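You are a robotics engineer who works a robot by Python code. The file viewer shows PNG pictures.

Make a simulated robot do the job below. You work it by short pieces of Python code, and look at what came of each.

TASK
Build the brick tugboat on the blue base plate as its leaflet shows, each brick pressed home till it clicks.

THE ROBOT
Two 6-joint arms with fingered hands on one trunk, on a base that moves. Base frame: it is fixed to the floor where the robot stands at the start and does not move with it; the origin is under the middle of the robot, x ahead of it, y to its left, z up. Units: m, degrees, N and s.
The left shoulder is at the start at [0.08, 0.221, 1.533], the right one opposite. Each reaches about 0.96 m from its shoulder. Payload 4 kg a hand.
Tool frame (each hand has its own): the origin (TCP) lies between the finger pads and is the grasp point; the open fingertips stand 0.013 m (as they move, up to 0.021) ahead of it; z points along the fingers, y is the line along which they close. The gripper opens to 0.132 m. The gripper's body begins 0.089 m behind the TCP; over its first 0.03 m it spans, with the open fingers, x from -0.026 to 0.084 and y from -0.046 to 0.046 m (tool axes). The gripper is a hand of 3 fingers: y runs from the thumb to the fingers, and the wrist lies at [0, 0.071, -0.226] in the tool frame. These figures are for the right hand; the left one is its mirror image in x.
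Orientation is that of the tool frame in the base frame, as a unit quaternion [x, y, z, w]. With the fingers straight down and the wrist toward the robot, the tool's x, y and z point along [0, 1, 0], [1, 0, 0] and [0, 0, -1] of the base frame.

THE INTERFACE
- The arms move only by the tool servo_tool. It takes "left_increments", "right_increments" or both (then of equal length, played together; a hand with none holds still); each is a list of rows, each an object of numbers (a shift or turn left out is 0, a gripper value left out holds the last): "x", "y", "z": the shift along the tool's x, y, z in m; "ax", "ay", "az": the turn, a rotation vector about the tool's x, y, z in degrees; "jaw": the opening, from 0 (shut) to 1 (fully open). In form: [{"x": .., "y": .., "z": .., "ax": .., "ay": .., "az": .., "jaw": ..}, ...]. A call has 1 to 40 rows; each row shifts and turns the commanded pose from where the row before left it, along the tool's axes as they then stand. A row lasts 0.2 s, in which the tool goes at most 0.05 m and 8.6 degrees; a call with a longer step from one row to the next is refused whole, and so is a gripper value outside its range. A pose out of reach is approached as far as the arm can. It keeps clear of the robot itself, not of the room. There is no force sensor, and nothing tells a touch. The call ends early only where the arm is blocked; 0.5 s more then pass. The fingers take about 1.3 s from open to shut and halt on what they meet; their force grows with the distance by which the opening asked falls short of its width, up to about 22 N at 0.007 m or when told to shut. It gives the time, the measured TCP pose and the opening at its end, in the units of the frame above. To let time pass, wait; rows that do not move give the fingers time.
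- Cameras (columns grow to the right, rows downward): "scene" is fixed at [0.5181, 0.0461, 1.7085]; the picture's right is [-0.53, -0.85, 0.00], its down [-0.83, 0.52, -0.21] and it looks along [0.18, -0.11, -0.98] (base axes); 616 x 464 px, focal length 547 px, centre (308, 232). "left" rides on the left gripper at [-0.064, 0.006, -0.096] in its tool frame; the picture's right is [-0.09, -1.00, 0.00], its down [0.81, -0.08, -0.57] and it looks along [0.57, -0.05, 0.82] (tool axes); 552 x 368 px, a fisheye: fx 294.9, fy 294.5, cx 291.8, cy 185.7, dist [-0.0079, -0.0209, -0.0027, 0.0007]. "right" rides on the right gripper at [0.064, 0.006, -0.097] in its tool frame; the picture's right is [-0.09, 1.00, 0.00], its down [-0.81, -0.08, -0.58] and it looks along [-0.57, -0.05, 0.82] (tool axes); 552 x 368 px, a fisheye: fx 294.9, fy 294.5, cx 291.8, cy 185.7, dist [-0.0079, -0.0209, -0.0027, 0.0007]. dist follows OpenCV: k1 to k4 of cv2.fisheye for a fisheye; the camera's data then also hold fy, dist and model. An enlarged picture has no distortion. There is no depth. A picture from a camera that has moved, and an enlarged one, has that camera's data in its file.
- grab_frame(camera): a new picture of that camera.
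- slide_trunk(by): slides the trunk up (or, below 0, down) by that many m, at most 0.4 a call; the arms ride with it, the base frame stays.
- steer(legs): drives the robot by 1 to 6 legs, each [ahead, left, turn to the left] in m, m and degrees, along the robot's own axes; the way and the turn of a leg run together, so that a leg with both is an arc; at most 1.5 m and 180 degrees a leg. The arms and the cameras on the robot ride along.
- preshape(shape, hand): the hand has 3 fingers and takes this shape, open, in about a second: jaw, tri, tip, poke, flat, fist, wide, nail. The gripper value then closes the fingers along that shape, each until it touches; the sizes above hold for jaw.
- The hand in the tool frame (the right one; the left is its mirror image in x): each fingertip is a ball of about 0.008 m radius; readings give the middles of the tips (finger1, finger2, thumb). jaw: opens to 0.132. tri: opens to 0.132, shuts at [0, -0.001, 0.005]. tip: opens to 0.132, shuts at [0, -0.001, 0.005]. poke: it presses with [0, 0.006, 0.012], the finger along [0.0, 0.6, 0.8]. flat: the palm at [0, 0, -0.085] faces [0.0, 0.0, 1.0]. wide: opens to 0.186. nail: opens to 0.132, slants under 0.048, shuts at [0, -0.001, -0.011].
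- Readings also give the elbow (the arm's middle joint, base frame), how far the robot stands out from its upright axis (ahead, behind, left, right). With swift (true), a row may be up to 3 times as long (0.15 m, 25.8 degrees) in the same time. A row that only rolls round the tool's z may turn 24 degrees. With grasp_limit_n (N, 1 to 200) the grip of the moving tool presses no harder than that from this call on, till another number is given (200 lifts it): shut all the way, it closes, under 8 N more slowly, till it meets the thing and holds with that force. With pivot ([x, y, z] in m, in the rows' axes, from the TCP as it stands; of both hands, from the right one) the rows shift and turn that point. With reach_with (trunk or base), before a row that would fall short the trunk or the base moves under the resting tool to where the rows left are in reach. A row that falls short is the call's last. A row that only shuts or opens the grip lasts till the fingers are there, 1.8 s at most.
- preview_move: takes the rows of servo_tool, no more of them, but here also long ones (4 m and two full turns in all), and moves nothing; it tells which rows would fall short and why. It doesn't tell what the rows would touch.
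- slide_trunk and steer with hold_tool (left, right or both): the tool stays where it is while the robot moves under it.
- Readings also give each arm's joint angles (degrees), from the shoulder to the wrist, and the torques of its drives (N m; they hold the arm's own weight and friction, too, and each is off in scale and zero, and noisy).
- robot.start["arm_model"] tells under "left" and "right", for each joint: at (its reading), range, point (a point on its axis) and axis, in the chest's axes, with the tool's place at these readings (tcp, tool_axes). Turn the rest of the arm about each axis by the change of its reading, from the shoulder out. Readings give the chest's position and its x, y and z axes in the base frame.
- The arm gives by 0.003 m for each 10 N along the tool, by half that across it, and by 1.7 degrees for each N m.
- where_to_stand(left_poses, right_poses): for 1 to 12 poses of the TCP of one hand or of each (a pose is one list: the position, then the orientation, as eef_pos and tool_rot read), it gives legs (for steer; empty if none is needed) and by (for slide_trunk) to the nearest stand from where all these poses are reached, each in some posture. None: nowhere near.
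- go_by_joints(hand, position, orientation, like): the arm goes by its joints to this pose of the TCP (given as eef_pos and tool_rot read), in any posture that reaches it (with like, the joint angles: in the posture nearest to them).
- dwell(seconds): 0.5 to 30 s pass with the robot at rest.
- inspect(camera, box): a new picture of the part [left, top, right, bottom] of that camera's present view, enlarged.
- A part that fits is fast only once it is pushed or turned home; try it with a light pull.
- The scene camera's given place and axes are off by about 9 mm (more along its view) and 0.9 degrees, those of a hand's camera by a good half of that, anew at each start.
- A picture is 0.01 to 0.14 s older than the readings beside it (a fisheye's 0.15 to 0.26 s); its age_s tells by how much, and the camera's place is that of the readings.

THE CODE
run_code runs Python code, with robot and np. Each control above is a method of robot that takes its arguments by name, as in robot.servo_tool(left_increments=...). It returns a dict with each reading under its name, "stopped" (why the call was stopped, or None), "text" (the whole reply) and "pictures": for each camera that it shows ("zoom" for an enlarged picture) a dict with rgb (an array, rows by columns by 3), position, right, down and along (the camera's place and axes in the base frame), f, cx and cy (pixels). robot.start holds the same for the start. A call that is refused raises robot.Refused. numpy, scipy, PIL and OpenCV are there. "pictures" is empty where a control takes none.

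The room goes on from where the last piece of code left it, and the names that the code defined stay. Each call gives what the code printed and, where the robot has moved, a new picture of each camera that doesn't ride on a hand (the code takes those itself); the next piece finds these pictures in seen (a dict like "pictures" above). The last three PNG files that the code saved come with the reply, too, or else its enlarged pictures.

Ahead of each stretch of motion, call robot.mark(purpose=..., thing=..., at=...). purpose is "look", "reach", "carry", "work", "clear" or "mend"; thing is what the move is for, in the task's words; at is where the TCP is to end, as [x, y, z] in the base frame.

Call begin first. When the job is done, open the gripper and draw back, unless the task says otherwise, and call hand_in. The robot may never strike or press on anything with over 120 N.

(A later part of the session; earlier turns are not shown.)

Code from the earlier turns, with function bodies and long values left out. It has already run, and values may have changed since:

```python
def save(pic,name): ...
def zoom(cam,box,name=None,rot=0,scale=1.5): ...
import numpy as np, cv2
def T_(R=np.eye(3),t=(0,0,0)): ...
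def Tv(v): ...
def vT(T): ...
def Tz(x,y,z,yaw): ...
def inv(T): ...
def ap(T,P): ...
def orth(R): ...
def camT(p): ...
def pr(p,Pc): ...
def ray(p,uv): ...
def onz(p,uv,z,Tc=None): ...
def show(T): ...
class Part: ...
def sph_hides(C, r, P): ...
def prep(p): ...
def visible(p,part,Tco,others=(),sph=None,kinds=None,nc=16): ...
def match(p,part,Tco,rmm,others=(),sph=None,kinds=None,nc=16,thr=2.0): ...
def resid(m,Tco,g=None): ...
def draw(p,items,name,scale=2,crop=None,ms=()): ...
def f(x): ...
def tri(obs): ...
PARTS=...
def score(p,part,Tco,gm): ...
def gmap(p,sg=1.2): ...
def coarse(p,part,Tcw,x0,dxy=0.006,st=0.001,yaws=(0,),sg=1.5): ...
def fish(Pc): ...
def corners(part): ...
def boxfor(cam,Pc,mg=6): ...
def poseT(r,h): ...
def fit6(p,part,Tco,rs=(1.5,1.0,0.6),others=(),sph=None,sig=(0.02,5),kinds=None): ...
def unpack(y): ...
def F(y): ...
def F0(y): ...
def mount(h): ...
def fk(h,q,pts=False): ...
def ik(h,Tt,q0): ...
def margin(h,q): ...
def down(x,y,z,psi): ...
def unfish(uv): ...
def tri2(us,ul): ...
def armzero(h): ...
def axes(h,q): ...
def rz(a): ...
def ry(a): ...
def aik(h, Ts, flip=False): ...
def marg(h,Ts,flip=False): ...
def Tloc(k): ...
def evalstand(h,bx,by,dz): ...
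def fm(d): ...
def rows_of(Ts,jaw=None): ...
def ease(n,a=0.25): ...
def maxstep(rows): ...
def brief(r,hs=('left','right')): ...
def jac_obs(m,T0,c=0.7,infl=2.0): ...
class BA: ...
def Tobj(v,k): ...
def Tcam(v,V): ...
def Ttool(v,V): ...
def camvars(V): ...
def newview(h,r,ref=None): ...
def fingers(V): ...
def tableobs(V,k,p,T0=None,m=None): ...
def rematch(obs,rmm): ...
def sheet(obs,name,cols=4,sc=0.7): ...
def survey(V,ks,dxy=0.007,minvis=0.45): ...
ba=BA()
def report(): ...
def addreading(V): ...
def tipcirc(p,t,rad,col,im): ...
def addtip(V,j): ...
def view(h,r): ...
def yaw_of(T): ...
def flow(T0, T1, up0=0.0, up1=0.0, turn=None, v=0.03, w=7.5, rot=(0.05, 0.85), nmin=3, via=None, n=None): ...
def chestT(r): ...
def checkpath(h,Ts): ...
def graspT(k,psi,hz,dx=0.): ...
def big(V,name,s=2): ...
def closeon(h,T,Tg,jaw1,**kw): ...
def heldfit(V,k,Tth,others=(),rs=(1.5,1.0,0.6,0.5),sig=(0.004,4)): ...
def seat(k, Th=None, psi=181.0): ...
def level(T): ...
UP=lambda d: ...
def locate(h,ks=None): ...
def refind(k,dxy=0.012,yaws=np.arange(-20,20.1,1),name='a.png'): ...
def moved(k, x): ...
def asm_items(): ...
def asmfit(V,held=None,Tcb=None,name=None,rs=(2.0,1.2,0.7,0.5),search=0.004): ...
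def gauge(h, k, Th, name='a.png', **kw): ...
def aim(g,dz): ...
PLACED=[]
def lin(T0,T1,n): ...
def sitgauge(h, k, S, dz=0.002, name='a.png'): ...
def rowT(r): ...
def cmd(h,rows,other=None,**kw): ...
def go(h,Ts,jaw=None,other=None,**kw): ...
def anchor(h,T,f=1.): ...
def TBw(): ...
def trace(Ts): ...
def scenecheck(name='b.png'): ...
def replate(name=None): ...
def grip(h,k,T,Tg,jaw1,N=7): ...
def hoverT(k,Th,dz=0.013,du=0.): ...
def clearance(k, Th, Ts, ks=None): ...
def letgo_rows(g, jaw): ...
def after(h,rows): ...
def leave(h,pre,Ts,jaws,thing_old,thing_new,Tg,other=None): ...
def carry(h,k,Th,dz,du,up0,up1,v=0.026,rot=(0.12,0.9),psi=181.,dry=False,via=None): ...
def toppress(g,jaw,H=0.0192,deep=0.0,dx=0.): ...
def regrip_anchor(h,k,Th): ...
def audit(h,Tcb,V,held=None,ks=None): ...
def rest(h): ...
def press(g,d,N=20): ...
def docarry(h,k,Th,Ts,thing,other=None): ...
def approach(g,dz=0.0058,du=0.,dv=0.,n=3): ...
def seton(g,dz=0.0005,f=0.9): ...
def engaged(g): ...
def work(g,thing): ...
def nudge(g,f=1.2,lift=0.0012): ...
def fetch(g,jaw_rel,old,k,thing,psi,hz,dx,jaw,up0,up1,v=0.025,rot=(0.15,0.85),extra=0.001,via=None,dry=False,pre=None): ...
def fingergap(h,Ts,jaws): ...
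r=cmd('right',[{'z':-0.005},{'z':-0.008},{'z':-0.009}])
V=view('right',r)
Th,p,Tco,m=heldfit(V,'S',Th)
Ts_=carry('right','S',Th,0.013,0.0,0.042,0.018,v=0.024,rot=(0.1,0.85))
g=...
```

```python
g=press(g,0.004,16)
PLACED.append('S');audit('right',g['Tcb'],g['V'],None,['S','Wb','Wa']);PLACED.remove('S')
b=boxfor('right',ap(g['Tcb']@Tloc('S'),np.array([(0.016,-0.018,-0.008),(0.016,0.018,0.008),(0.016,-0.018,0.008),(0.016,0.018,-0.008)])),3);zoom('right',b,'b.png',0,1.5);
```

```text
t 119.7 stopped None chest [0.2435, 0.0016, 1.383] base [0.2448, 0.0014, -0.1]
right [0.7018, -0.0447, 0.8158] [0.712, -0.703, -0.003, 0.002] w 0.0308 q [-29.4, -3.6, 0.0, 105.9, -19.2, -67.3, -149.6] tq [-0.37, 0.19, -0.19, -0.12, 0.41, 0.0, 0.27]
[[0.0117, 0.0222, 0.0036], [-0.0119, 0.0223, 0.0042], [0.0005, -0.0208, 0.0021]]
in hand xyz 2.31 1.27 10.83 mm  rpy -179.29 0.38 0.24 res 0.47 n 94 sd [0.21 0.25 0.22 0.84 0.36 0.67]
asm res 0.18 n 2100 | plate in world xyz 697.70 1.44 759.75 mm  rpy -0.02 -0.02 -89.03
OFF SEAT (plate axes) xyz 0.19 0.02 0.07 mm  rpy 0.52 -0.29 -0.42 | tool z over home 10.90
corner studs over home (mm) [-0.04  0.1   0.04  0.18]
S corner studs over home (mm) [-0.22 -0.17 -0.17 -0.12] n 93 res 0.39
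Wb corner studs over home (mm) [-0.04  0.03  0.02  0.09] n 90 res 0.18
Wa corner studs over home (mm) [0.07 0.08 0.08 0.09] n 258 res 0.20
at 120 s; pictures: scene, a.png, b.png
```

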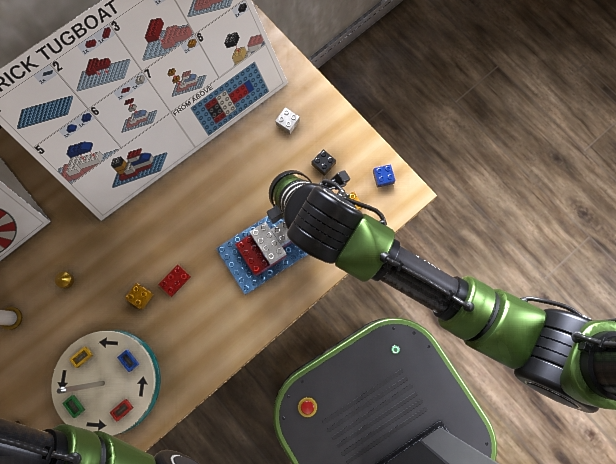

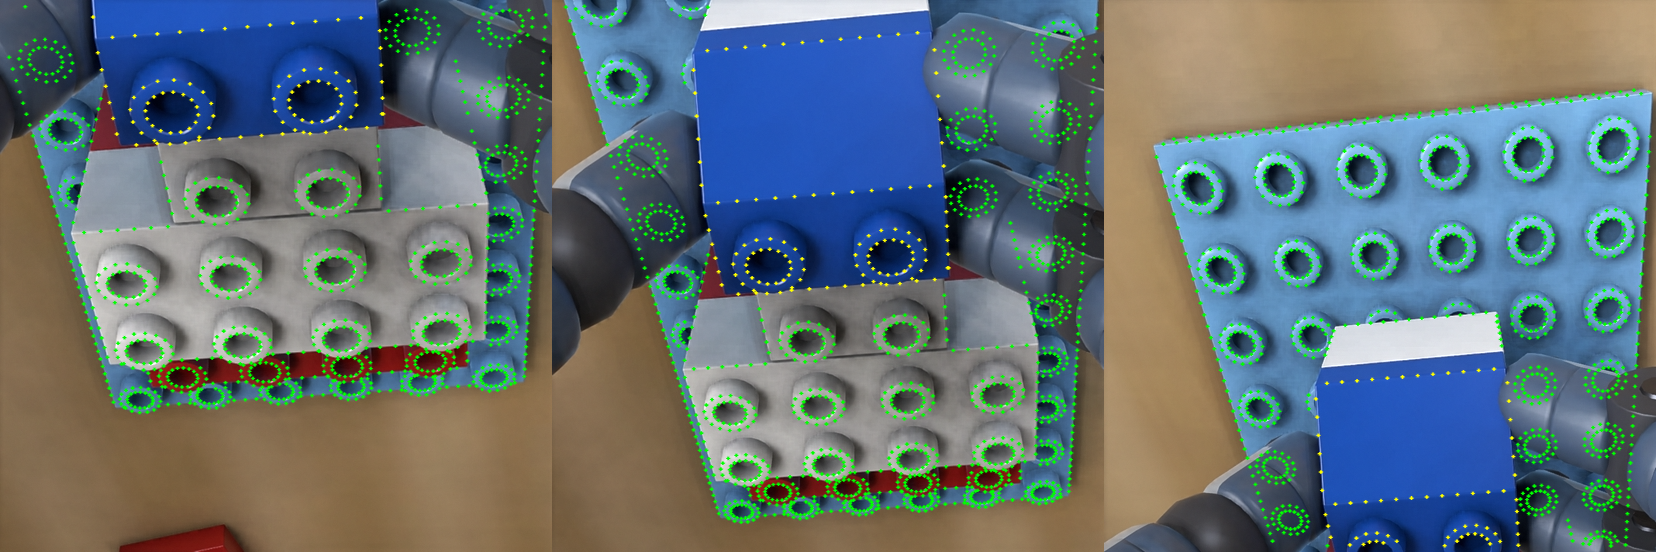

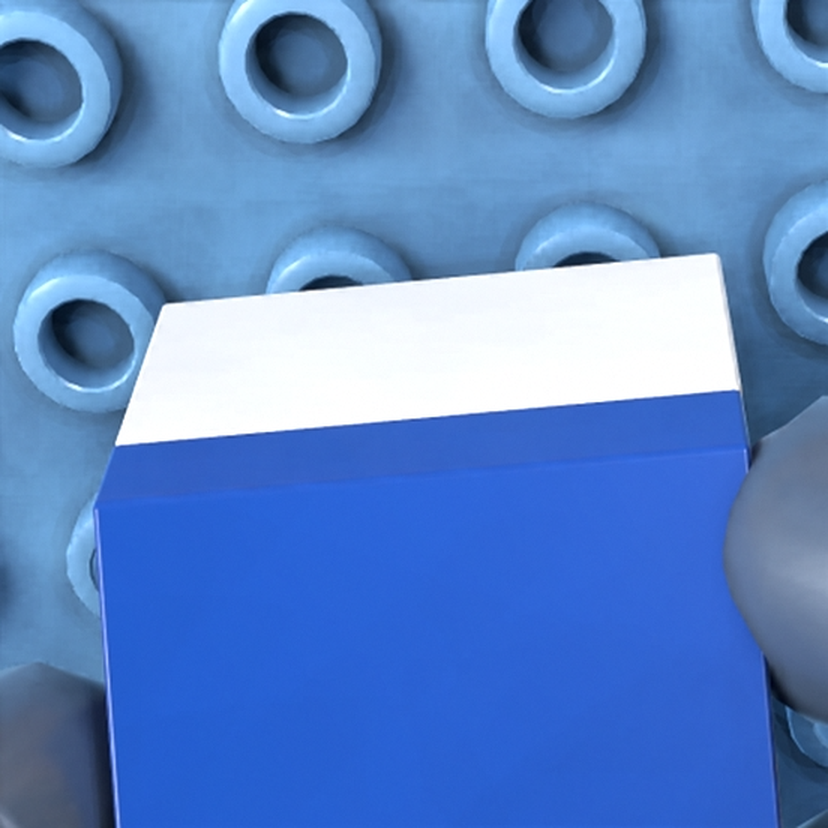

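```python
PLACED.append('S')
args=(g,0.36,'blue slope brick','B','blue 2x2 brick',ba.v['B'][2]+270,0.0187,-0.001,0.38,0.034,0.045)
_,Tg=fetch(*args,rot=(0.15,0.7),dry=True)
```

```text
unload 10.5 mm
right rows 13 margin 17.2 at 11 q [-4.0, -10.0, 0.0, 110.0, -16.0, -63.0, -155.0]
[[0.701, -0.045, 0.818], [0.701, -0.045, 0.824], [0.701, -0.047, 0.838], [0.701, -0.064, 0.849], [0.701, -0.086, 0.851], [0.701, -0.107, 0.85], [0.7, -0.128, 0.847], [0.7, -0.149, 0.844], [0.7, -0.17, 0.839], [0.7, -0.192, 0.832], [0.699, -0.212, 0.82], [0.699, -0.22, 0.8], [0.699, -0.221, 0.786], [0.699, -0.221, 0.78]]
finger gaps {'Wb': (9.9, 0), 'S': (7.9, 1), 'B': (9.4, 12)}
at 120 s; pictures: none, as the robot has not moved
```

```python
TR,Tg=fetch(*args,rot=(0.15,0.7))
def mid(T,Tg,f=0.7): return T@Tv(vT(inv(T)@Tg)*f)
def ok_to_grip(T,Tg): d=vT(inv(Tg)@T);return np.linalg.norm(d[:3])<0.004 and np.linalg.norm(d[3:])<0.03
replate('b.png')
if ok_to_grip(TR,Tg):
    Th=grip('right','B',TR,mid(TR,Tg,0.8),0.31,6);regrip_anchor('right','B',Th)
    Ts_=carry('right','B',Th,0.014,-0.004,0.075,0.032,v=0.026,rot=(0.3,0.9));trace(Ts_)
```

```text
unload 10.5 mm
right rows 13 margin 17.2 at 11 q [-4.0, -10.0, 0.0, 110.0, -16.0, -63.0, -155.0]
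[[0.701, -0.045, 0.818], [0.701, -0.045, 0.824], [0.701, -0.047, 0.838], [0.701, -0.064, 0.849], [0.701, -0.086, 0.851], [0.701, -0.107, 0.85], [0.7, -0.128, 0.847], [0.7, -0.149, 0.844], [0.7, -0.17, 0.839], [0.7, -0.192, 0.832], [0.699, -0.212, 0.82], [0.699, -0.22, 0.8], [0.699, -0.221, 0.786], [0.699, -0.221, 0.78]]
finger gaps {'Wb': (9.9, 0), 'S': (7.9, 1), 'B': (9.4, 12)}
t 122.7 stopped None chest [0.2447, 0.001, 1.3826] base [0.2448, 0.0014, -0.1]
right [0.7014, -0.0455, 0.8192] [0.711, -0.703, -0.003, 0.002] w 0.0476 q [-29.4, -3.8, 0.0, 106.7, -19.1, -68.1, -149.9] tq [0.03, 7.53, -0.05, 6.71, -0.3, 0.33, 0.12]
t 125.7 stopped None chest [0.2446, 0.0006, 1.3826] base [0.2448, 0.0014, -0.1]
right [0.6995, -0.2217, 0.7792] [-0.585, 0.811, -0.001, -0.002] w 0.0493 q [-4.4, -11.0, 0.0, 107.0, -16.9, -59.4, -153.5] tq [-0.23, 4.62, -0.17, 6.54, -0.3, 0.4, 0.08]
tool xyz 699.45 -220.33 778.61 mm  rpy 179.94 -0.26 -108.41 psi 161.59 sd [0.04 0.02 0.06 0.02 0.03 0.01] ['B', 'Y1', 'K']
   lag (tool axes, mm/deg) [-0.46  0.09  1.16 -0.06  0.26 -0.19]
off goal xyz -0.46 0.09 0.16 mm  rpy -0.06 0.26 -0.19
[[0.0124, 0.0327, 0.0052], [-0.0116, 0.033, 0.0058], [-0.0004, -0.0338, 0.0044]]
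plate was [ 7.00500e-01  1.30000e-03 -8.90385e+01] now [ 7.00400e-01  8.00000e-04 -8.90558e+01] res 0.19
t 127.7 stopped None chest [0.2446, 0.0006, 1.3826] base [0.2448, 0.0014, -0.1]
right [0.6996, -0.2216, 0.7796] [-0.585, 0.811, 0.001, 0.003] w 0.0293 q [-4.1, -11.1, 0.0, 107.1, -16.4, -59.1, -153.7] tq [-0.34, 4.91, -0.27, 6.93, -0.18, 0.42, 0.07]
[[0.0126, 0.0217, 0.0044], [-0.0122, 0.0217, 0.0059], [-0.0002, -0.0228, 0.0038]]
in hand xyz 1.40 -0.27 19.01 mm  rpy -179.97 0.15 0.45 res 0.34 n 171 sd [0.09 0.09 0.12 0.21 0.12 0.13]
right rows 15 margin 16.4 at 3 q [-4.0, -10.0, 0.0, 113.0, -16.0, -66.0, -156.0]
least gap 4.5 mm to S at row 12
[[0.699, -0.221, 0.779], [0.699, -0.221, 0.786], [0.699, -0.22, 0.799], [0.699, -0.219, 0.819], [0.699, -0.211, 0.843], [0.699, -0.192, 0.859], [0.7, -0.169, 0.866], [0.7, -0.145, 0.87], [0.7, -0.122, 0.873], [0.7, -0.099, 0.874], [0.7, -0.075, 0.874], [0.7, -0.052, 0.873], [0.7, -0.028, 0.868], [0.7, -0.012, 0.857], [0.7, -0.01, 0.844], [0.7, -0.01, 0.838]]
at 128 s; pictures: scene, b.png, a.png
```

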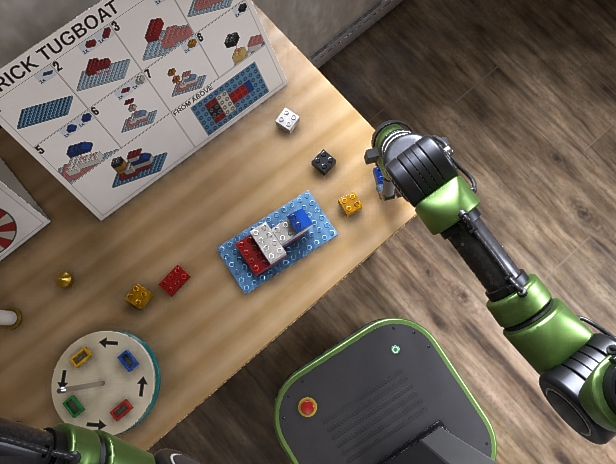

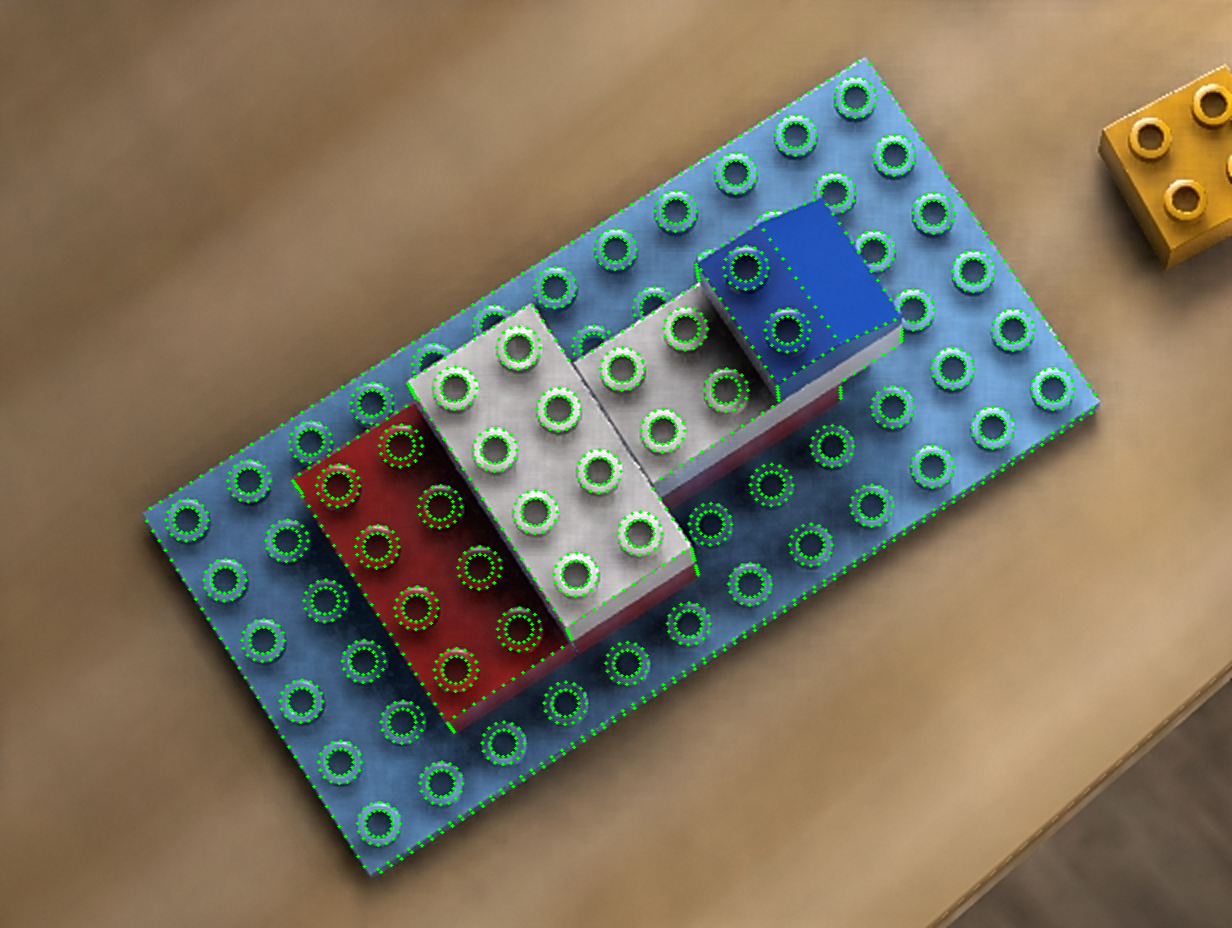

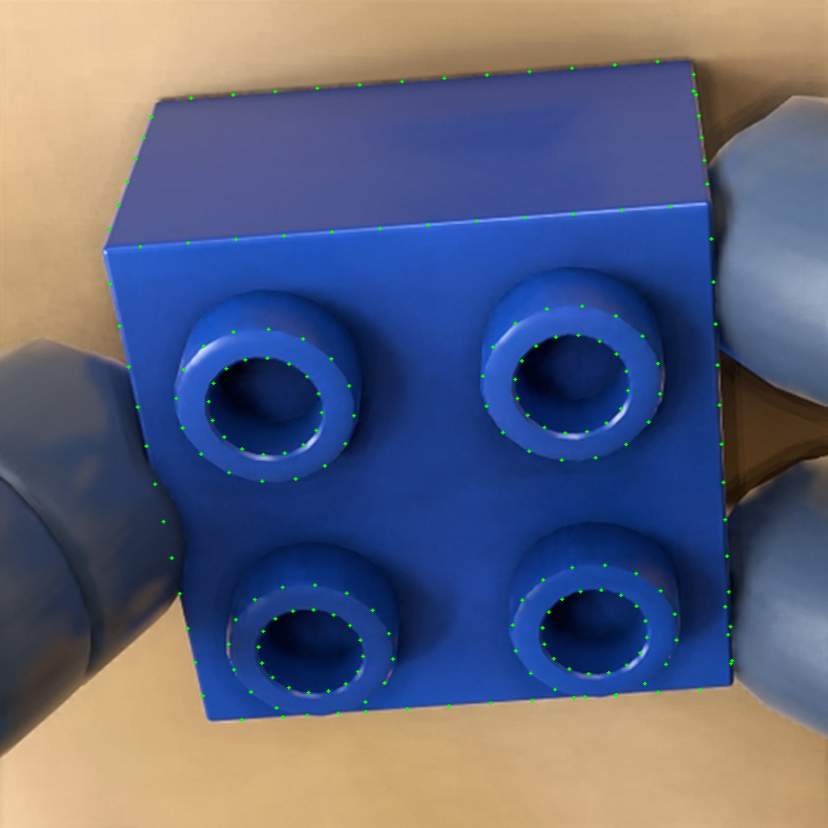

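```python
g=docarry('right','B',Th,Ts_,'blue 2x2 brick')
if g and np.linalg.norm(g['E'][:2,3])<0.007 and 0.008<g['E'][2,3]<0.018: g=approach(g,0.0058,0.0)
```

```text
t 131.1 stopped None chest [0.2447, 0.001, 1.3826] base [0.2448, 0.0014, -0.1]
right [0.7008, -0.013, 0.8402] [0.714, -0.7, -0.001, -0.001] w 0.0288 q [-34.0, -1.1, 0.0, 107.4, -21.3, -72.0, -147.0] tq [0.41, 7.92, 0.02, 7.21, -0.21, 0.35, 0.09]
in hand xyz 1.37 -0.41 18.97 mm  rpy -179.01 0.15 0.43 res 0.28 n 166 sd [0.09 0.08 0.12 0.21 0.13 0.14]
asm res 0.19 n 1931 | plate in world xyz 698.52 1.21 758.88 mm  rpy 0.08 0.04 -89.04
OFF SEAT (plate axes) xyz -1.79 1.83 15.85 mm  rpy 1.09 -0.04 -0.16 | tool z over home 34.82
   lag (tool axes, mm/deg) [ 2.25 -1.64 -1.81  0.12  0.03  0.19]
t 132.5 stopped None chest [0.2448, 0.0011, 1.3826] base [0.2448, 0.0014, -0.1]
right [0.7014, -0.0122, 0.83] [0.714, -0.7, -0.009, 0.001] w 0.0288 q [-33.4, -1.2, 0.0, 105.9, -20.4, -70.9, -146.9] tq [-0.18, 8.16, -0.34, 6.79, -0.19, 0.41, 0.11]
in hand xyz 1.70 -0.40 18.69 mm  rpy -178.96 0.45 0.51 res 0.27 n 152 sd [0.18 0.11 0.19 0.27 0.2  0.14]
asm res 0.20 n 2027 | plate in world xyz 697.75 1.99 759.77 mm  rpy 0.06 0.02 -89.02
OFF SEAT (plate axes) xyz -1.08 0.78 5.82 mm  rpy 0.24 0.10 -0.22 | tool z over home 24.53
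   lag (tool axes, mm/deg) [-1.27 -0.74  0.24  0.2  -0.4   0.13]
at 133 s; pictures: scene, a.png
```

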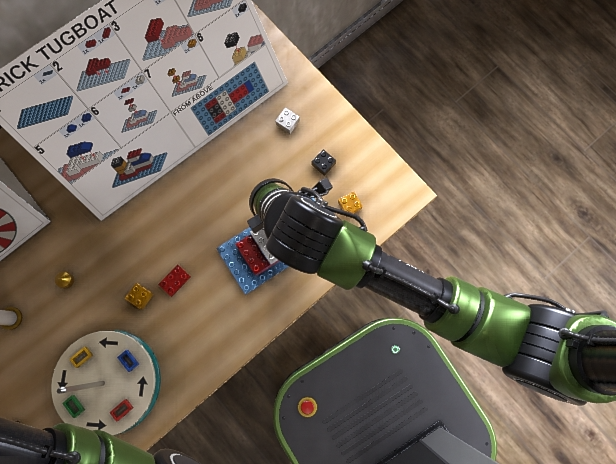

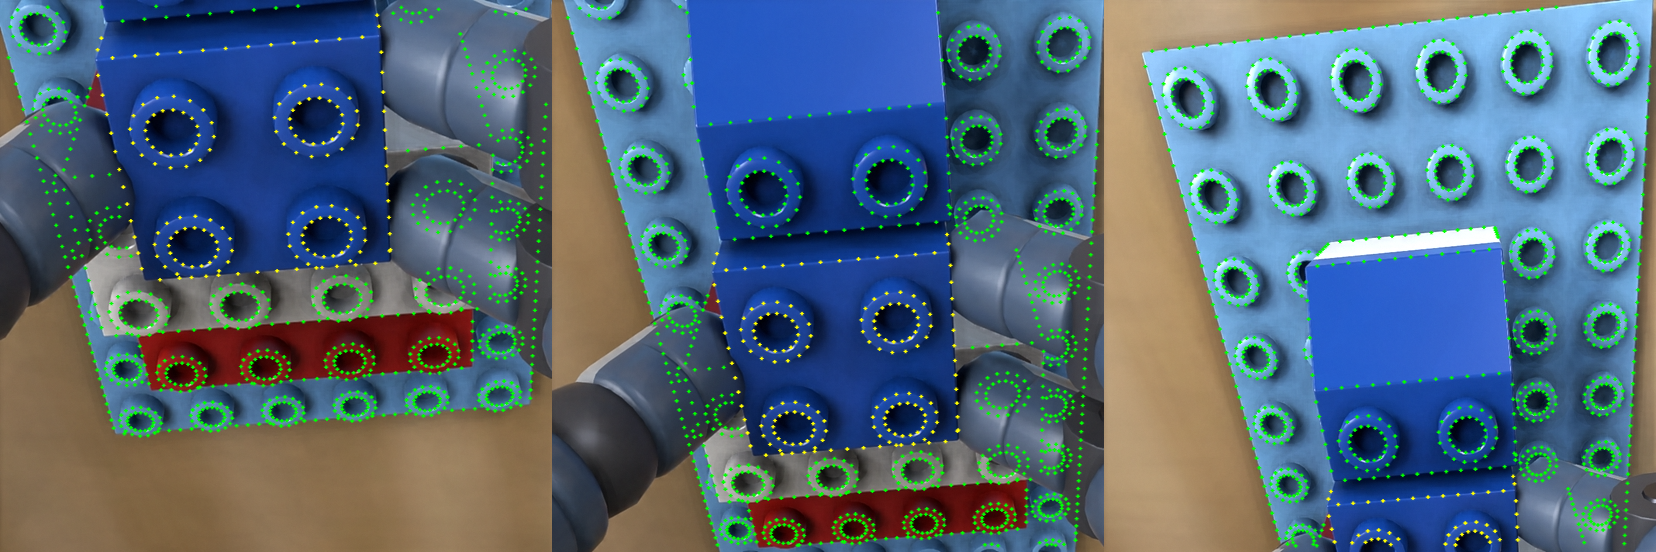

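```python
work(g,'blue 2x2 brick')
g=seton(g,0.0012,1.0)
if not engaged(g): g=nudge(g)
if engaged(g): g=press(g,0.0135,16)
```

```text
t 133.7 stopped None chest [0.2443, 0.001, 1.3827] base [0.2448, 0.0014, -0.1]
right [0.6993, -0.0127, 0.8277] [0.717, -0.697, -0.008, 0.004] w 0.0295 q [-33.6, -1.2, 0.0, 105.5, -20.4, -70.8, -147.3] tq [0.11, 5.46, -0.02, 5.58, 0.05, -0.07, 0.11]
in hand xyz 1.90 -0.85 17.66 mm  rpy -179.55 1.09 0.48 res 0.31 n 153 sd [0.19 0.11 0.19 0.25 0.2  0.13]
asm res 0.20 n 2040 | plate in world xyz 699.93 1.70 760.05 mm  rpy 0.05 -0.03 -88.99
OFF SEAT (plate axes) xyz -0.58 -0.47 4.29 mm  rpy -0.55 -0.97 0.31 | tool z over home 21.97
t 134.8 stopped None chest [0.2445, 0.0012, 1.3826] base [0.2448, 0.0015, -0.1]
right [0.6998, -0.0136, 0.8271] [0.717, -0.697, -0.008, 0.004] w 0.03 q [-33.6, -1.3, 0.0, 105.5, -20.4, -70.7, -147.2] tq [-0.39, 7.3, -0.59, 5.8, -0.05, 0.15, 0.17]
in hand xyz 1.89 -1.07 17.79 mm  rpy -179.93 0.61 0.62 res 0.30 n 154 sd [0.19 0.11 0.19 0.27 0.2  0.14]
asm res 0.20 n 1992 | plate in world xyz 698.05 1.57 759.22 mm  rpy -0.05 0.01 -89.08
OFF SEAT (plate axes) xyz 0.27 -0.09 3.53 mm  rpy -0.95 -0.50 0.07 | tool z over home 21.34
t 136.1 stopped None chest [0.2417, 0.0004, 1.3839] base [0.2447, 0.0014, -0.1]
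right [0.6996, -0.0125, 0.8209] [0.718, -0.696, -0.007, 0.002] w 0.0301 q [-33.4, -1.2, 0.0, 104.3, -20.4, -69.3, -146.9] tq [0.56, 0.84, -0.14, -1.29, 0.47, -0.17, 0.06]
[[0.0118, 0.0206, 0.0047], [-0.0114, 0.0208, 0.0039], [0.0006, -0.022, 0.0024]]
in hand xyz 1.90 0.24 15.64 mm  rpy -179.32 0.58 0.71 res 0.30 n 137 sd [0.21 0.12 0.21 0.29 0.22 0.15]
asm res 0.17 n 2039 | plate in world xyz 698.92 1.62 759.84 mm  rpy -0.03 -0.07 -89.00
OFF SEAT (plate axes) xyz 0.27 -0.04 0.16 mm  rpy -0.05 -0.30 0.02 | tool z over home 15.81
corner studs over home (mm) [0.13 0.12 0.21 0.2 ]
at 136 s; pictures: scene, a.png
```

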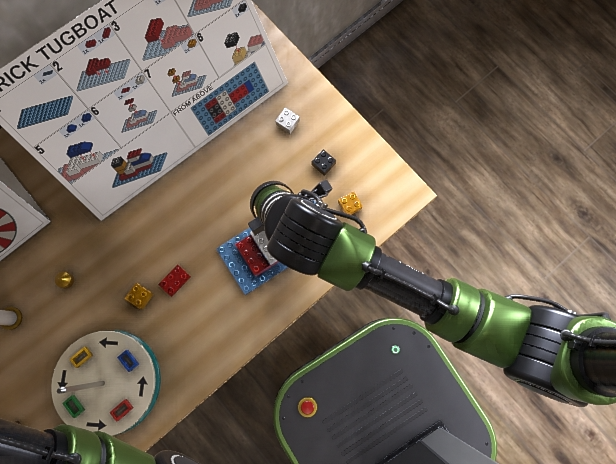

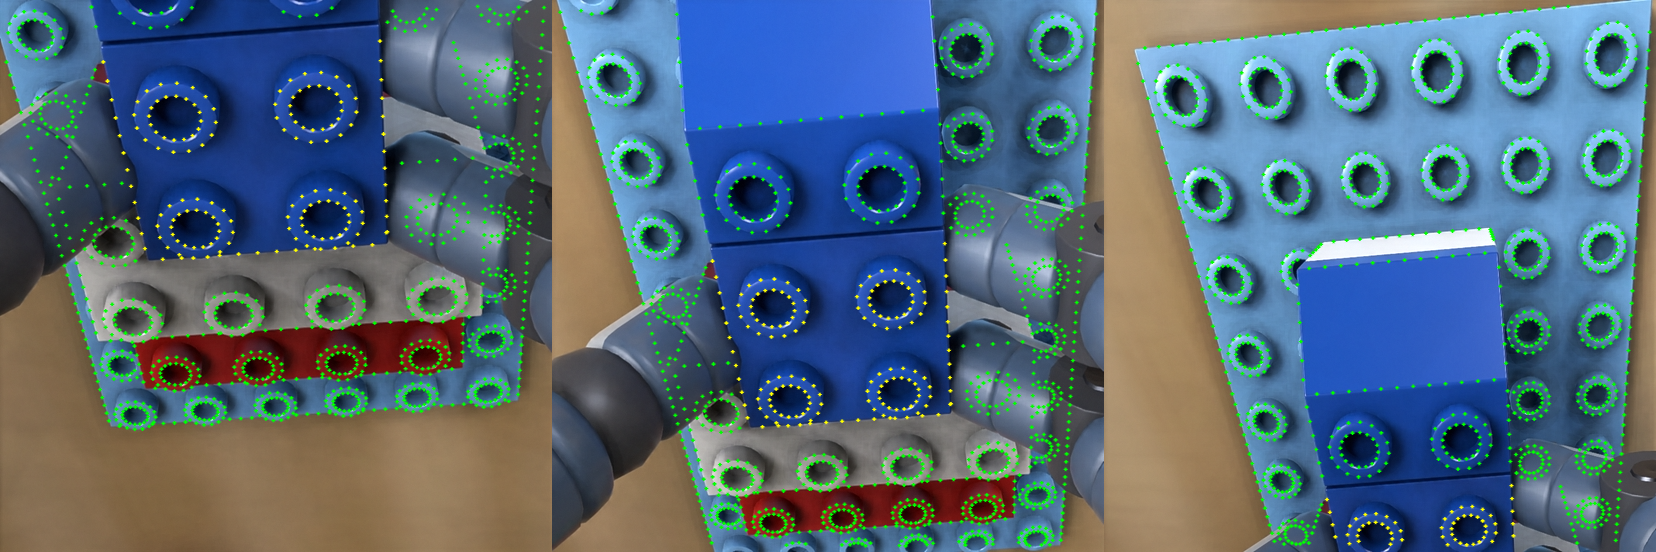

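```python
PLACED.append('B');audit('right',g['Tcb'],g['V'],None,['B','S','Wa'])
args=(g,0.36,'blue 2x2 brick','W','white 2x2 brick',ba.v['W'][2]+180,0.0182,0.0,0.38,0.035,0.045)
_,Tg=fetch(*args,v=0.028,rot=(0.12,0.85),dry=True)
```

```text
B corner studs over home (mm) [-0.19 -0.19 -0.14 -0.14] n 126 res 0.26
S corner studs over home (mm) [-0.08 -0.07  0.03  0.04] n 110 res 0.42
Wa corner studs over home (mm) [-0.01 -0.03 -0.07 -0.1 ] n 84 res 0.13
unload 10.9 mm
right rows 14 margin 22.2 at 2 q [-32.0, 1.0, 0.0, 107.0, -19.0, -73.0, -150.0]
[[0.701, -0.014, 0.823], [0.701, -0.014, 0.832], [0.706, -0.018, 0.849], [0.725, -0.03, 0.855], [0.745, -0.043, 0.855], [0.763, -0.055, 0.854], [0.779, -0.066, 0.851], [0.795, -0.076, 0.848], [0.811, -0.087, 0.845], [0.828, -0.098, 0.841], [0.845, -0.109, 0.835], [0.864, -0.122, 0.826], [0.878, -0.131, 0.807], [0.88, -0.132, 0.788], [0.88, -0.132, 0.779]]
finger gaps {'Wa': (3.5, 0), 'S': (8.3, 0), 'B': (7.5, 0), 'W': (9.4, 13)}
at 136 s; pictures: 556_zoom.png, 557_zoom.png, 558_zoom.png
```

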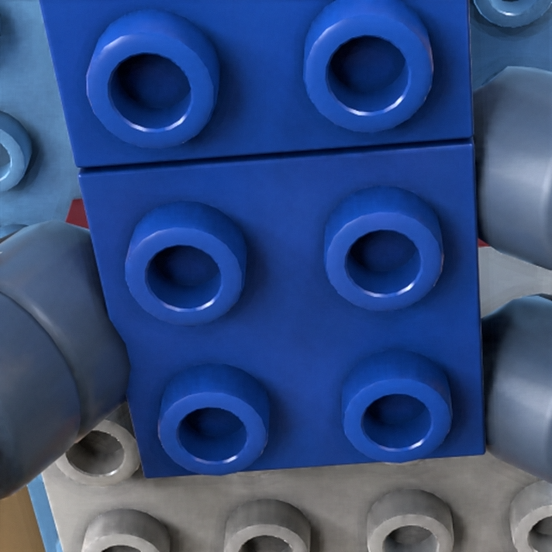

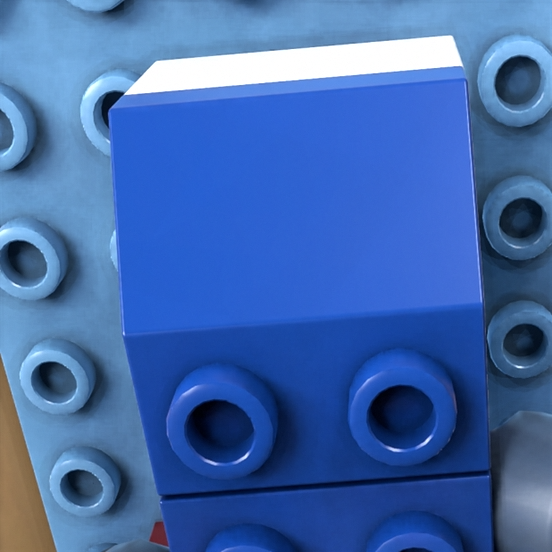

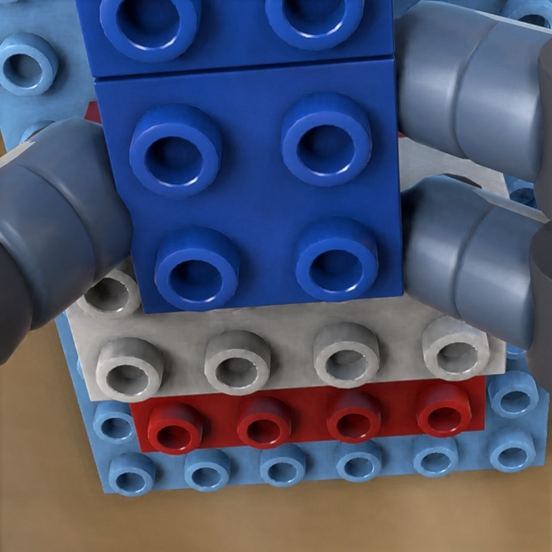

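```python
args=(g,0.36,'blue 2x2 brick','W','white 2x2 brick',ba.v['W'][2]+180,0.0182,0.0,0.38,0.039,0.045)
TR,Tg=fetch(*args,v=0.028,rot=(0.15,0.85))
if ok_to_grip(TR,Tg):
    Th=grip('right','W',TR,mid(TR,Tg,0.8),0.31,6);regrip_anchor('right','W',Th)
    replate('b.png')
    Ts_=carry('right','W',Th,0.013,0.0,0.07,0.02,v=0.028,rot=(0.15,0.9));trace(Ts_)
```

```text
unload 10.9 mm
right rows 15 margin 21.0 at 3 q [-30.0, 2.0, 0.0, 107.0, -18.0, -74.0, -151.0]
[[0.701, -0.014, 0.823], [0.701, -0.014, 0.831], [0.704, -0.016, 0.847], [0.72, -0.027, 0.858], [0.74, -0.04, 0.859], [0.757, -0.051, 0.857], [0.773, -0.062, 0.855], [0.788, -0.072, 0.852], [0.803, -0.082, 0.849], [0.818, -0.091, 0.845], [0.834, -0.102, 0.841], [0.85, -0.112, 0.834], [0.868, -0.124, 0.823], [0.879, -0.131, 0.804], [0.88, -0.132, 0.787], [0.88, -0.132, 0.779]]
finger gaps {'Wa': (3.5, 0), 'S': (8.3, 0), 'B': (7.5, 0), 'W': (9.4, 14)}
t 138.4 stopped None chest [0.2456, 0.0005, 1.3826] base [0.2448, 0.0014, -0.1]
right [0.6988, -0.0149, 0.8226] [0.718, -0.696, -0.008, 0.006] w 0.0473 q [-33.4, -1.4, 0.0, 104.9, -20.4, -70.1, -147.2] tq [-0.41, 8.04, -0.3, 7.03, -0.35, 0.15, 0.11]
t 141.8 stopped None chest [0.2461, 0.0019, 1.3823] base [0.2448, 0.0014, -0.1]
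right [0.8779, -0.1321, 0.7794] [-0.2, 0.98, 0.001, -0.003] w 0.0502 q [-16.4, 28.4, 0.0, 57.1, -40.0, -82.4, -92.5] tq [-0.35, 16.44, -0.45, 6.45, -0.57, -0.06, 0.11]
tool xyz 878.61 -131.56 778.81 mm  rpy 179.88 -0.40 -156.85 psi 113.15 sd [0.07 0.03 0.11 0.09 0.08 0.07] ['W']
   lag (tool axes, mm/deg) [ 1.    0.97  0.46 -0.12  0.4  -0.07]
off goal xyz 1.00 0.97 -0.54 mm  rpy -0.12 0.40 -0.07
[[0.0121, 0.032, 0.0053], [-0.0121, 0.0333, 0.0055], [-0.0002, -0.0336, 0.0044]]
t 143.9 stopped None chest [0.246, 0.0019, 1.3823] base [0.2448, 0.0014, -0.1]
right [0.8784, -0.1323, 0.7794] [-0.2, 0.98, 0.0, 0.0] w 0.0292 q [-16.4, 28.2, 0.0, 57.5, -40.1, -82.2, -92.3] tq [-0.18, 15.58, -0.32, 7.21, -0.47, -0.16, 0.04]
[[0.0116, 0.023, 0.0051], [-0.011, 0.0234, 0.0051], [0.0001, -0.0216, 0.004]]
in hand xyz -0.65 0.56 18.50 mm  rpy -179.88 1.10 -89.46 res 0.30 n 169 sd [0.09 0.09 0.12 0.13 0.24 0.14]
plate was [ 7.00400e-01  8.00000e-04 -8.90558e+01] now [ 6.99800e-01  2.00000e-04 -8.89873e+01] res 0.21
right rows 14 margin 19.3 at 12 q [-30.0, 2.0, 0.0, 110.0, -18.0, -77.0, -153.0]
least gap 9.0 mm to B at row 11
[[0.88, -0.133, 0.779], [0.88, -0.133, 0.788], [0.879, -0.132, 0.807], [0.875, -0.129, 0.832], [0.86, -0.12, 0.851], [0.843, -0.108, 0.86], [0.825, -0.097, 0.865], [0.808, -0.086, 0.869], [0.791, -0.075, 0.871], [0.774, -0.064, 0.873], [0.755, -0.051, 0.875], [0.734, -0.038, 0.875], [0.715, -0.025, 0.873], [0.702, -0.017, 0.865], [0.701, -0.016, 0.856]]
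at 144 s; pictures: scene, a.png, b.png
```

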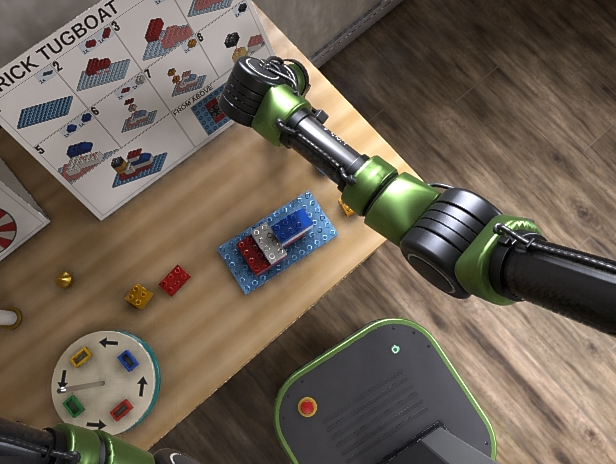

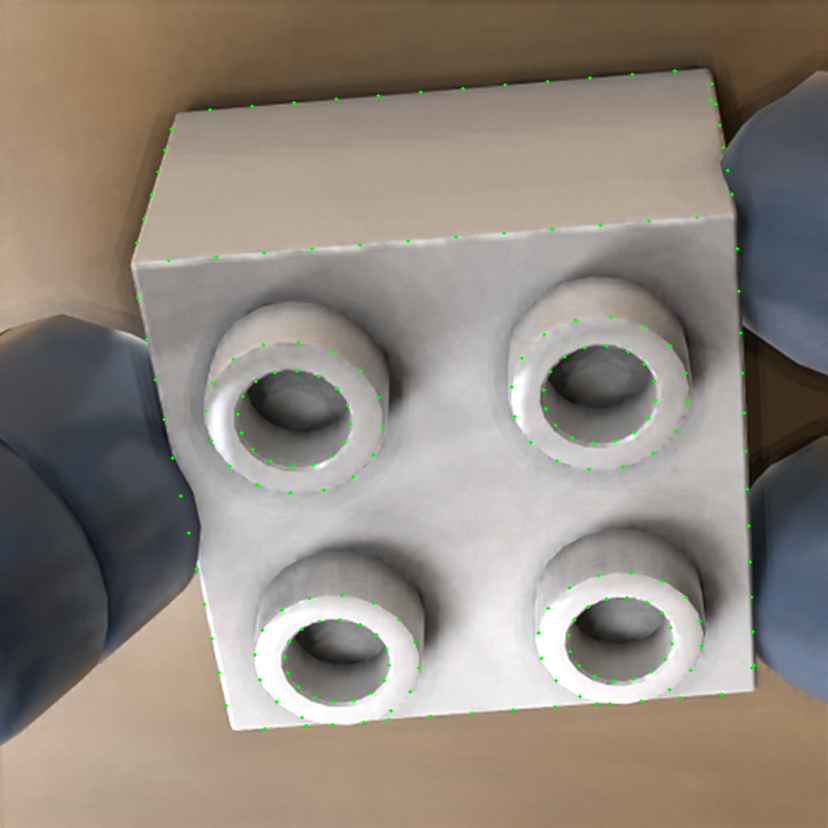

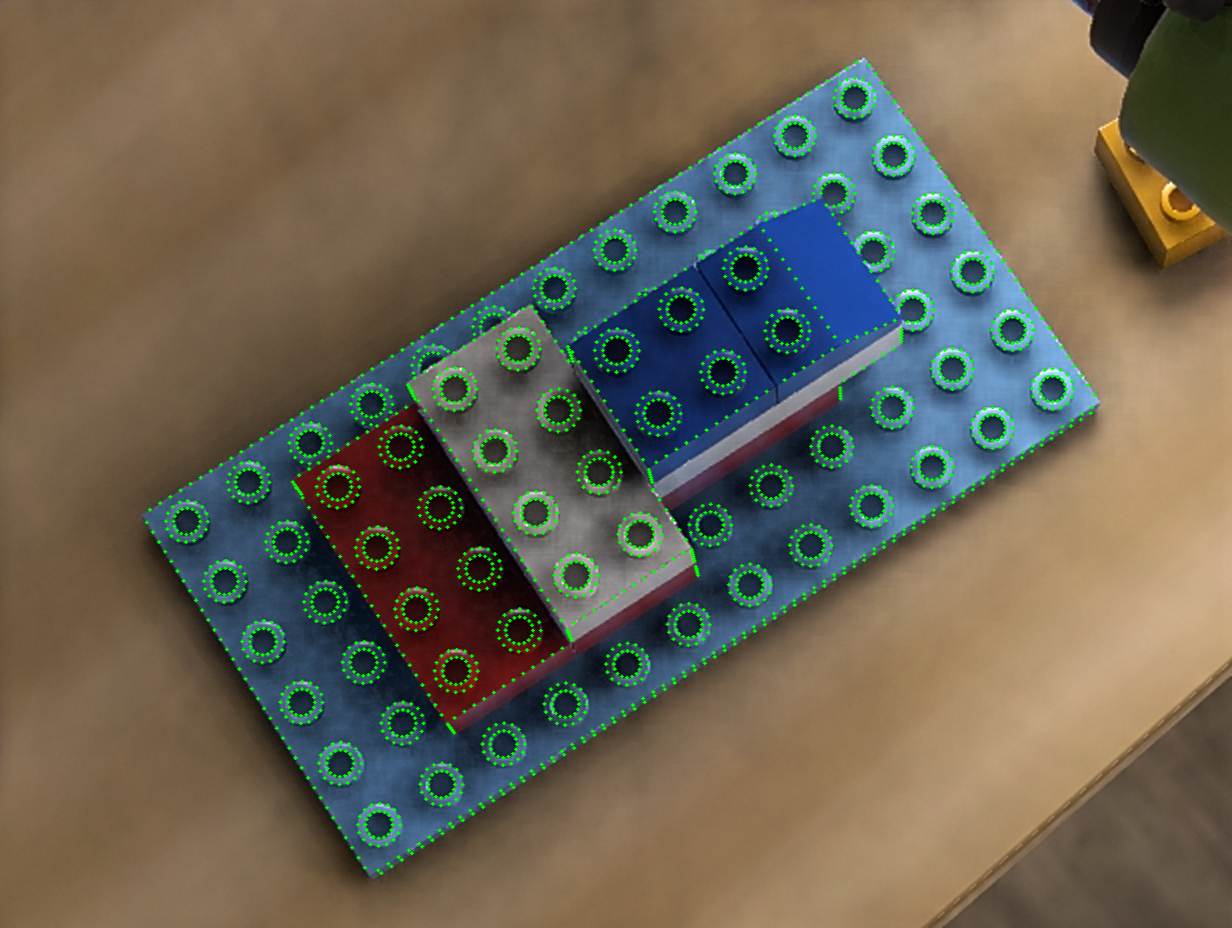

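```python
Ts_=carry('right','W',Th,0.013,0.0,0.07,0.02,v=0.024,rot=(0.15,0.9))
g=docarry('right','W',Th,Ts_,'white 2x2 brick')
if g and np.linalg.norm(g['E'][:2,3])<0.007 and 0.008<g['E'][2,3]<0.018:
    e=g['E'][:2,3];g=approach(g,0.0058,*(np.clip(e*0.35,-0.0004,0.0004)))
```

```text
right rows 16 margin 20.0 at 13 q [-29.0, 3.0, 0.0, 109.0, -19.0, -77.0, -152.0]
least gap 9.0 mm to B at row 13
t 147.6 stopped None chest [0.2444, 0.001, 1.3828] base [0.2448, 0.0014, -0.1]
right [0.7009, -0.014, 0.8564] [0.715, -0.699, -0.005, 0.009] w 0.029 q [-33.6, -0.3, 0.0, 109.4, -20.4, -75.7, -148.9] tq [-0.22, 7.66, -0.14, 6.27, -0.27, 0.37, 0.09]
in hand xyz -0.71 0.55 18.74 mm  rpy 179.92 1.10 -89.56 res 0.29 n 163 sd [0.09 0.09 0.12 0.13 0.23 0.14]
asm res 0.18 n 1854 | plate in world xyz 698.01 -0.76 760.24 mm  rpy 0.13 0.02 -88.98
OFF SEAT (plate axes) xyz -1.96 -0.60 12.96 mm  rpy -0.02 -0.45 -0.08 | tool z over home 31.69
   lag (tool axes, mm/deg) [-1.99  0.58 -0.2  -0.03  0.25  0.19]
t 148.9 stopped None chest [0.2443, 0.001, 1.3828] base [0.2448, 0.0014, -0.1]
right [0.7007, -0.0161, 0.849] [0.716, -0.698, -0.006, 0.005] w 0.029 q [-33.2, -0.8, 0.0, 108.7, -20.1, -74.1, -148.6] tq [0.32, 8.49, 0.38, 7.45, -0.24, 0.35, 0.06]
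in hand xyz -0.72 0.54 18.75 mm  rpy 179.94 1.13 -89.56 res 0.27 n 161 sd [0.09 0.09 0.12 0.13 0.23 0.14]
asm res 0.20 n 1897 | plate in world xyz 698.95 -0.75 759.75 mm  rpy 0.04 0.05 -88.96
OFF SEAT (plate axes) xyz -0.11 0.44 5.72 mm  rpy 0.22 -0.06 -0.07 | tool z over home 24.46
   lag (tool axes, mm/deg) [ 0.28 -0.57  0.06  0.2   0.08  0.07]
at 149 s; pictures: scene, a.png
```

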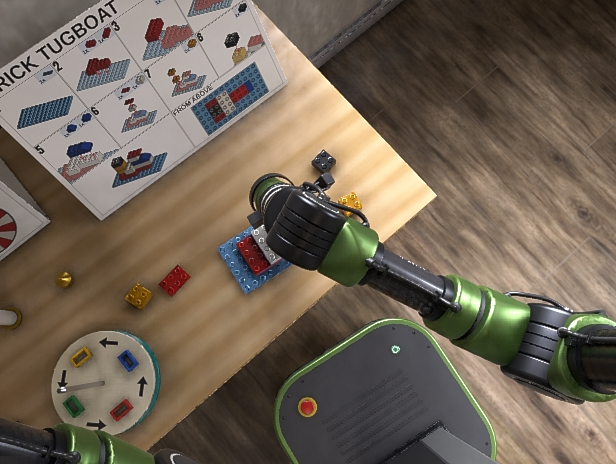

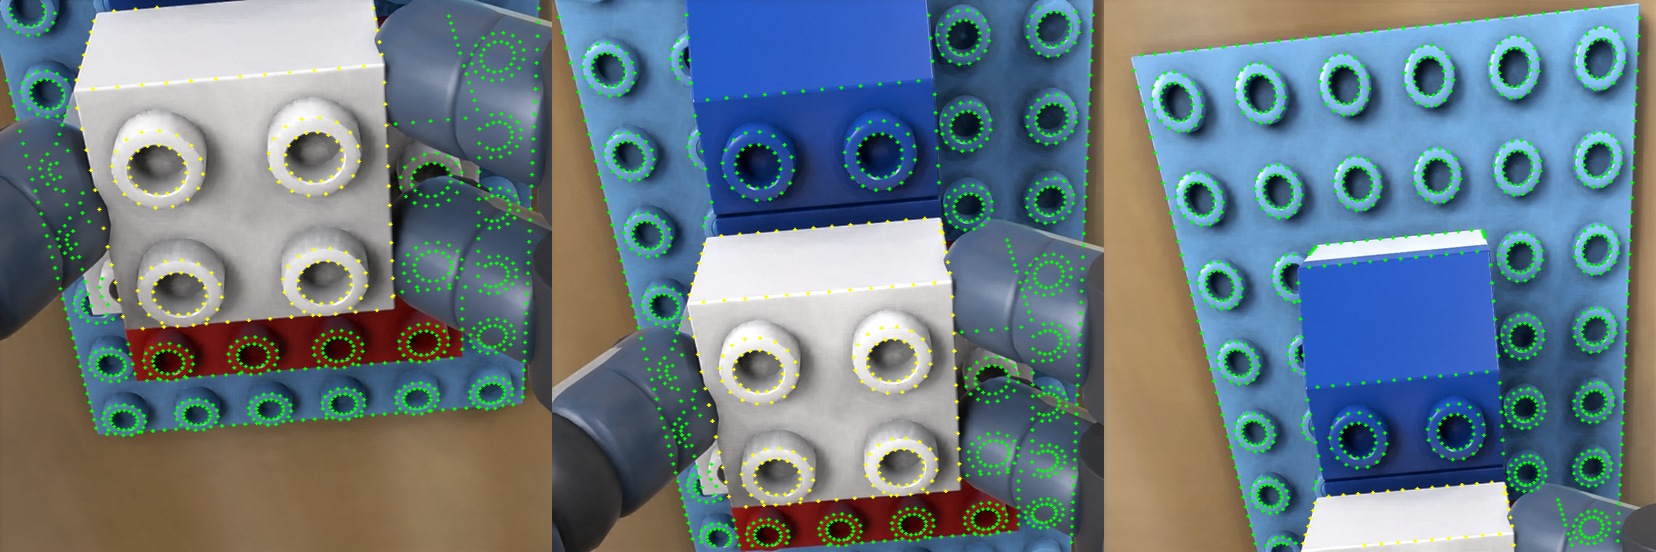

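```python
work(g,'white 2x2 brick')
g=seton(g,0.0012,0.5)
if not engaged(g): g=nudge(g)
if engaged(g):
    g=press(g,0.0135,16);PLACED.append('W');audit('right',g['Tcb'],g['V'],None,['W','S'])
    draw(g['p'],[(PARTS['W'],g['Tco'])],'b.png',1)
```

```text
t 150.4 stopped None chest [0.2453, 0.0003, 1.3822] base [0.2448, 0.0014, -0.1]
right [0.7013, -0.0171, 0.8455] [0.715, -0.699, -0.01, 0.005] w 0.0291 q [-33.0, -0.7, 0.0, 108.1, -19.7, -73.7, -148.7] tq [0.18, 7.69, 0.22, 5.28, -0.07, 0.39, 0.04]
in hand xyz -0.62 0.73 18.07 mm  rpy 179.77 0.87 -89.60 res 0.24 n 161 sd [0.09 0.09 0.12 0.13 0.22 0.13]
asm res 0.17 n 1886 | plate in world xyz 698.58 -0.46 759.28 mm  rpy 0.04 -0.03 -89.04
OFF SEAT (plate axes) xyz -0.16 0.05 2.93 mm  rpy -0.38 0.03 0.04 | tool z over home 20.98
t 151.9 stopped None chest [0.2412, -0.0009, 1.3826] base [0.2448, 0.0014, -0.1]
right [0.7008, -0.0168, 0.8403] [0.716, -0.698, -0.008, 0.001] w 0.0299 q [-32.9, -0.9, 0.0, 107.1, -19.9, -72.1, -148.2] tq [-0.6, 1.16, -0.69, -1.03, 0.82, -0.06, 0.28]
[[0.0121, 0.0214, 0.0041], [-0.0118, 0.0221, 0.0039], [0.0002, -0.0203, 0.0033]]
in hand xyz -0.23 1.29 15.48 mm  rpy 179.56 0.79 -89.50 res 0.26 n 146 sd [0.1  0.11 0.14 0.14 0.24 0.15]
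asm res 0.18 n 1815 | plate in world xyz 699.03 0.32 760.69 mm  rpy 0.09 -0.02 -89.04
OFF SEAT (plate axes) xyz -0.09 -0.02 -0.04 mm  rpy 0.06 -0.00 0.01 | tool z over home 15.42
corner studs over home (mm) [-0.05 -0.05 -0.03 -0.03]
W corner studs over home (mm) [-0.02 -0.   -0.    0.01] n 139 res 0.20
S corner studs over home (mm) [-0.06 -0.06  0.04  0.05] n 111 res 0.22
at 152 s; pictures: scene, a.png, b.png
```

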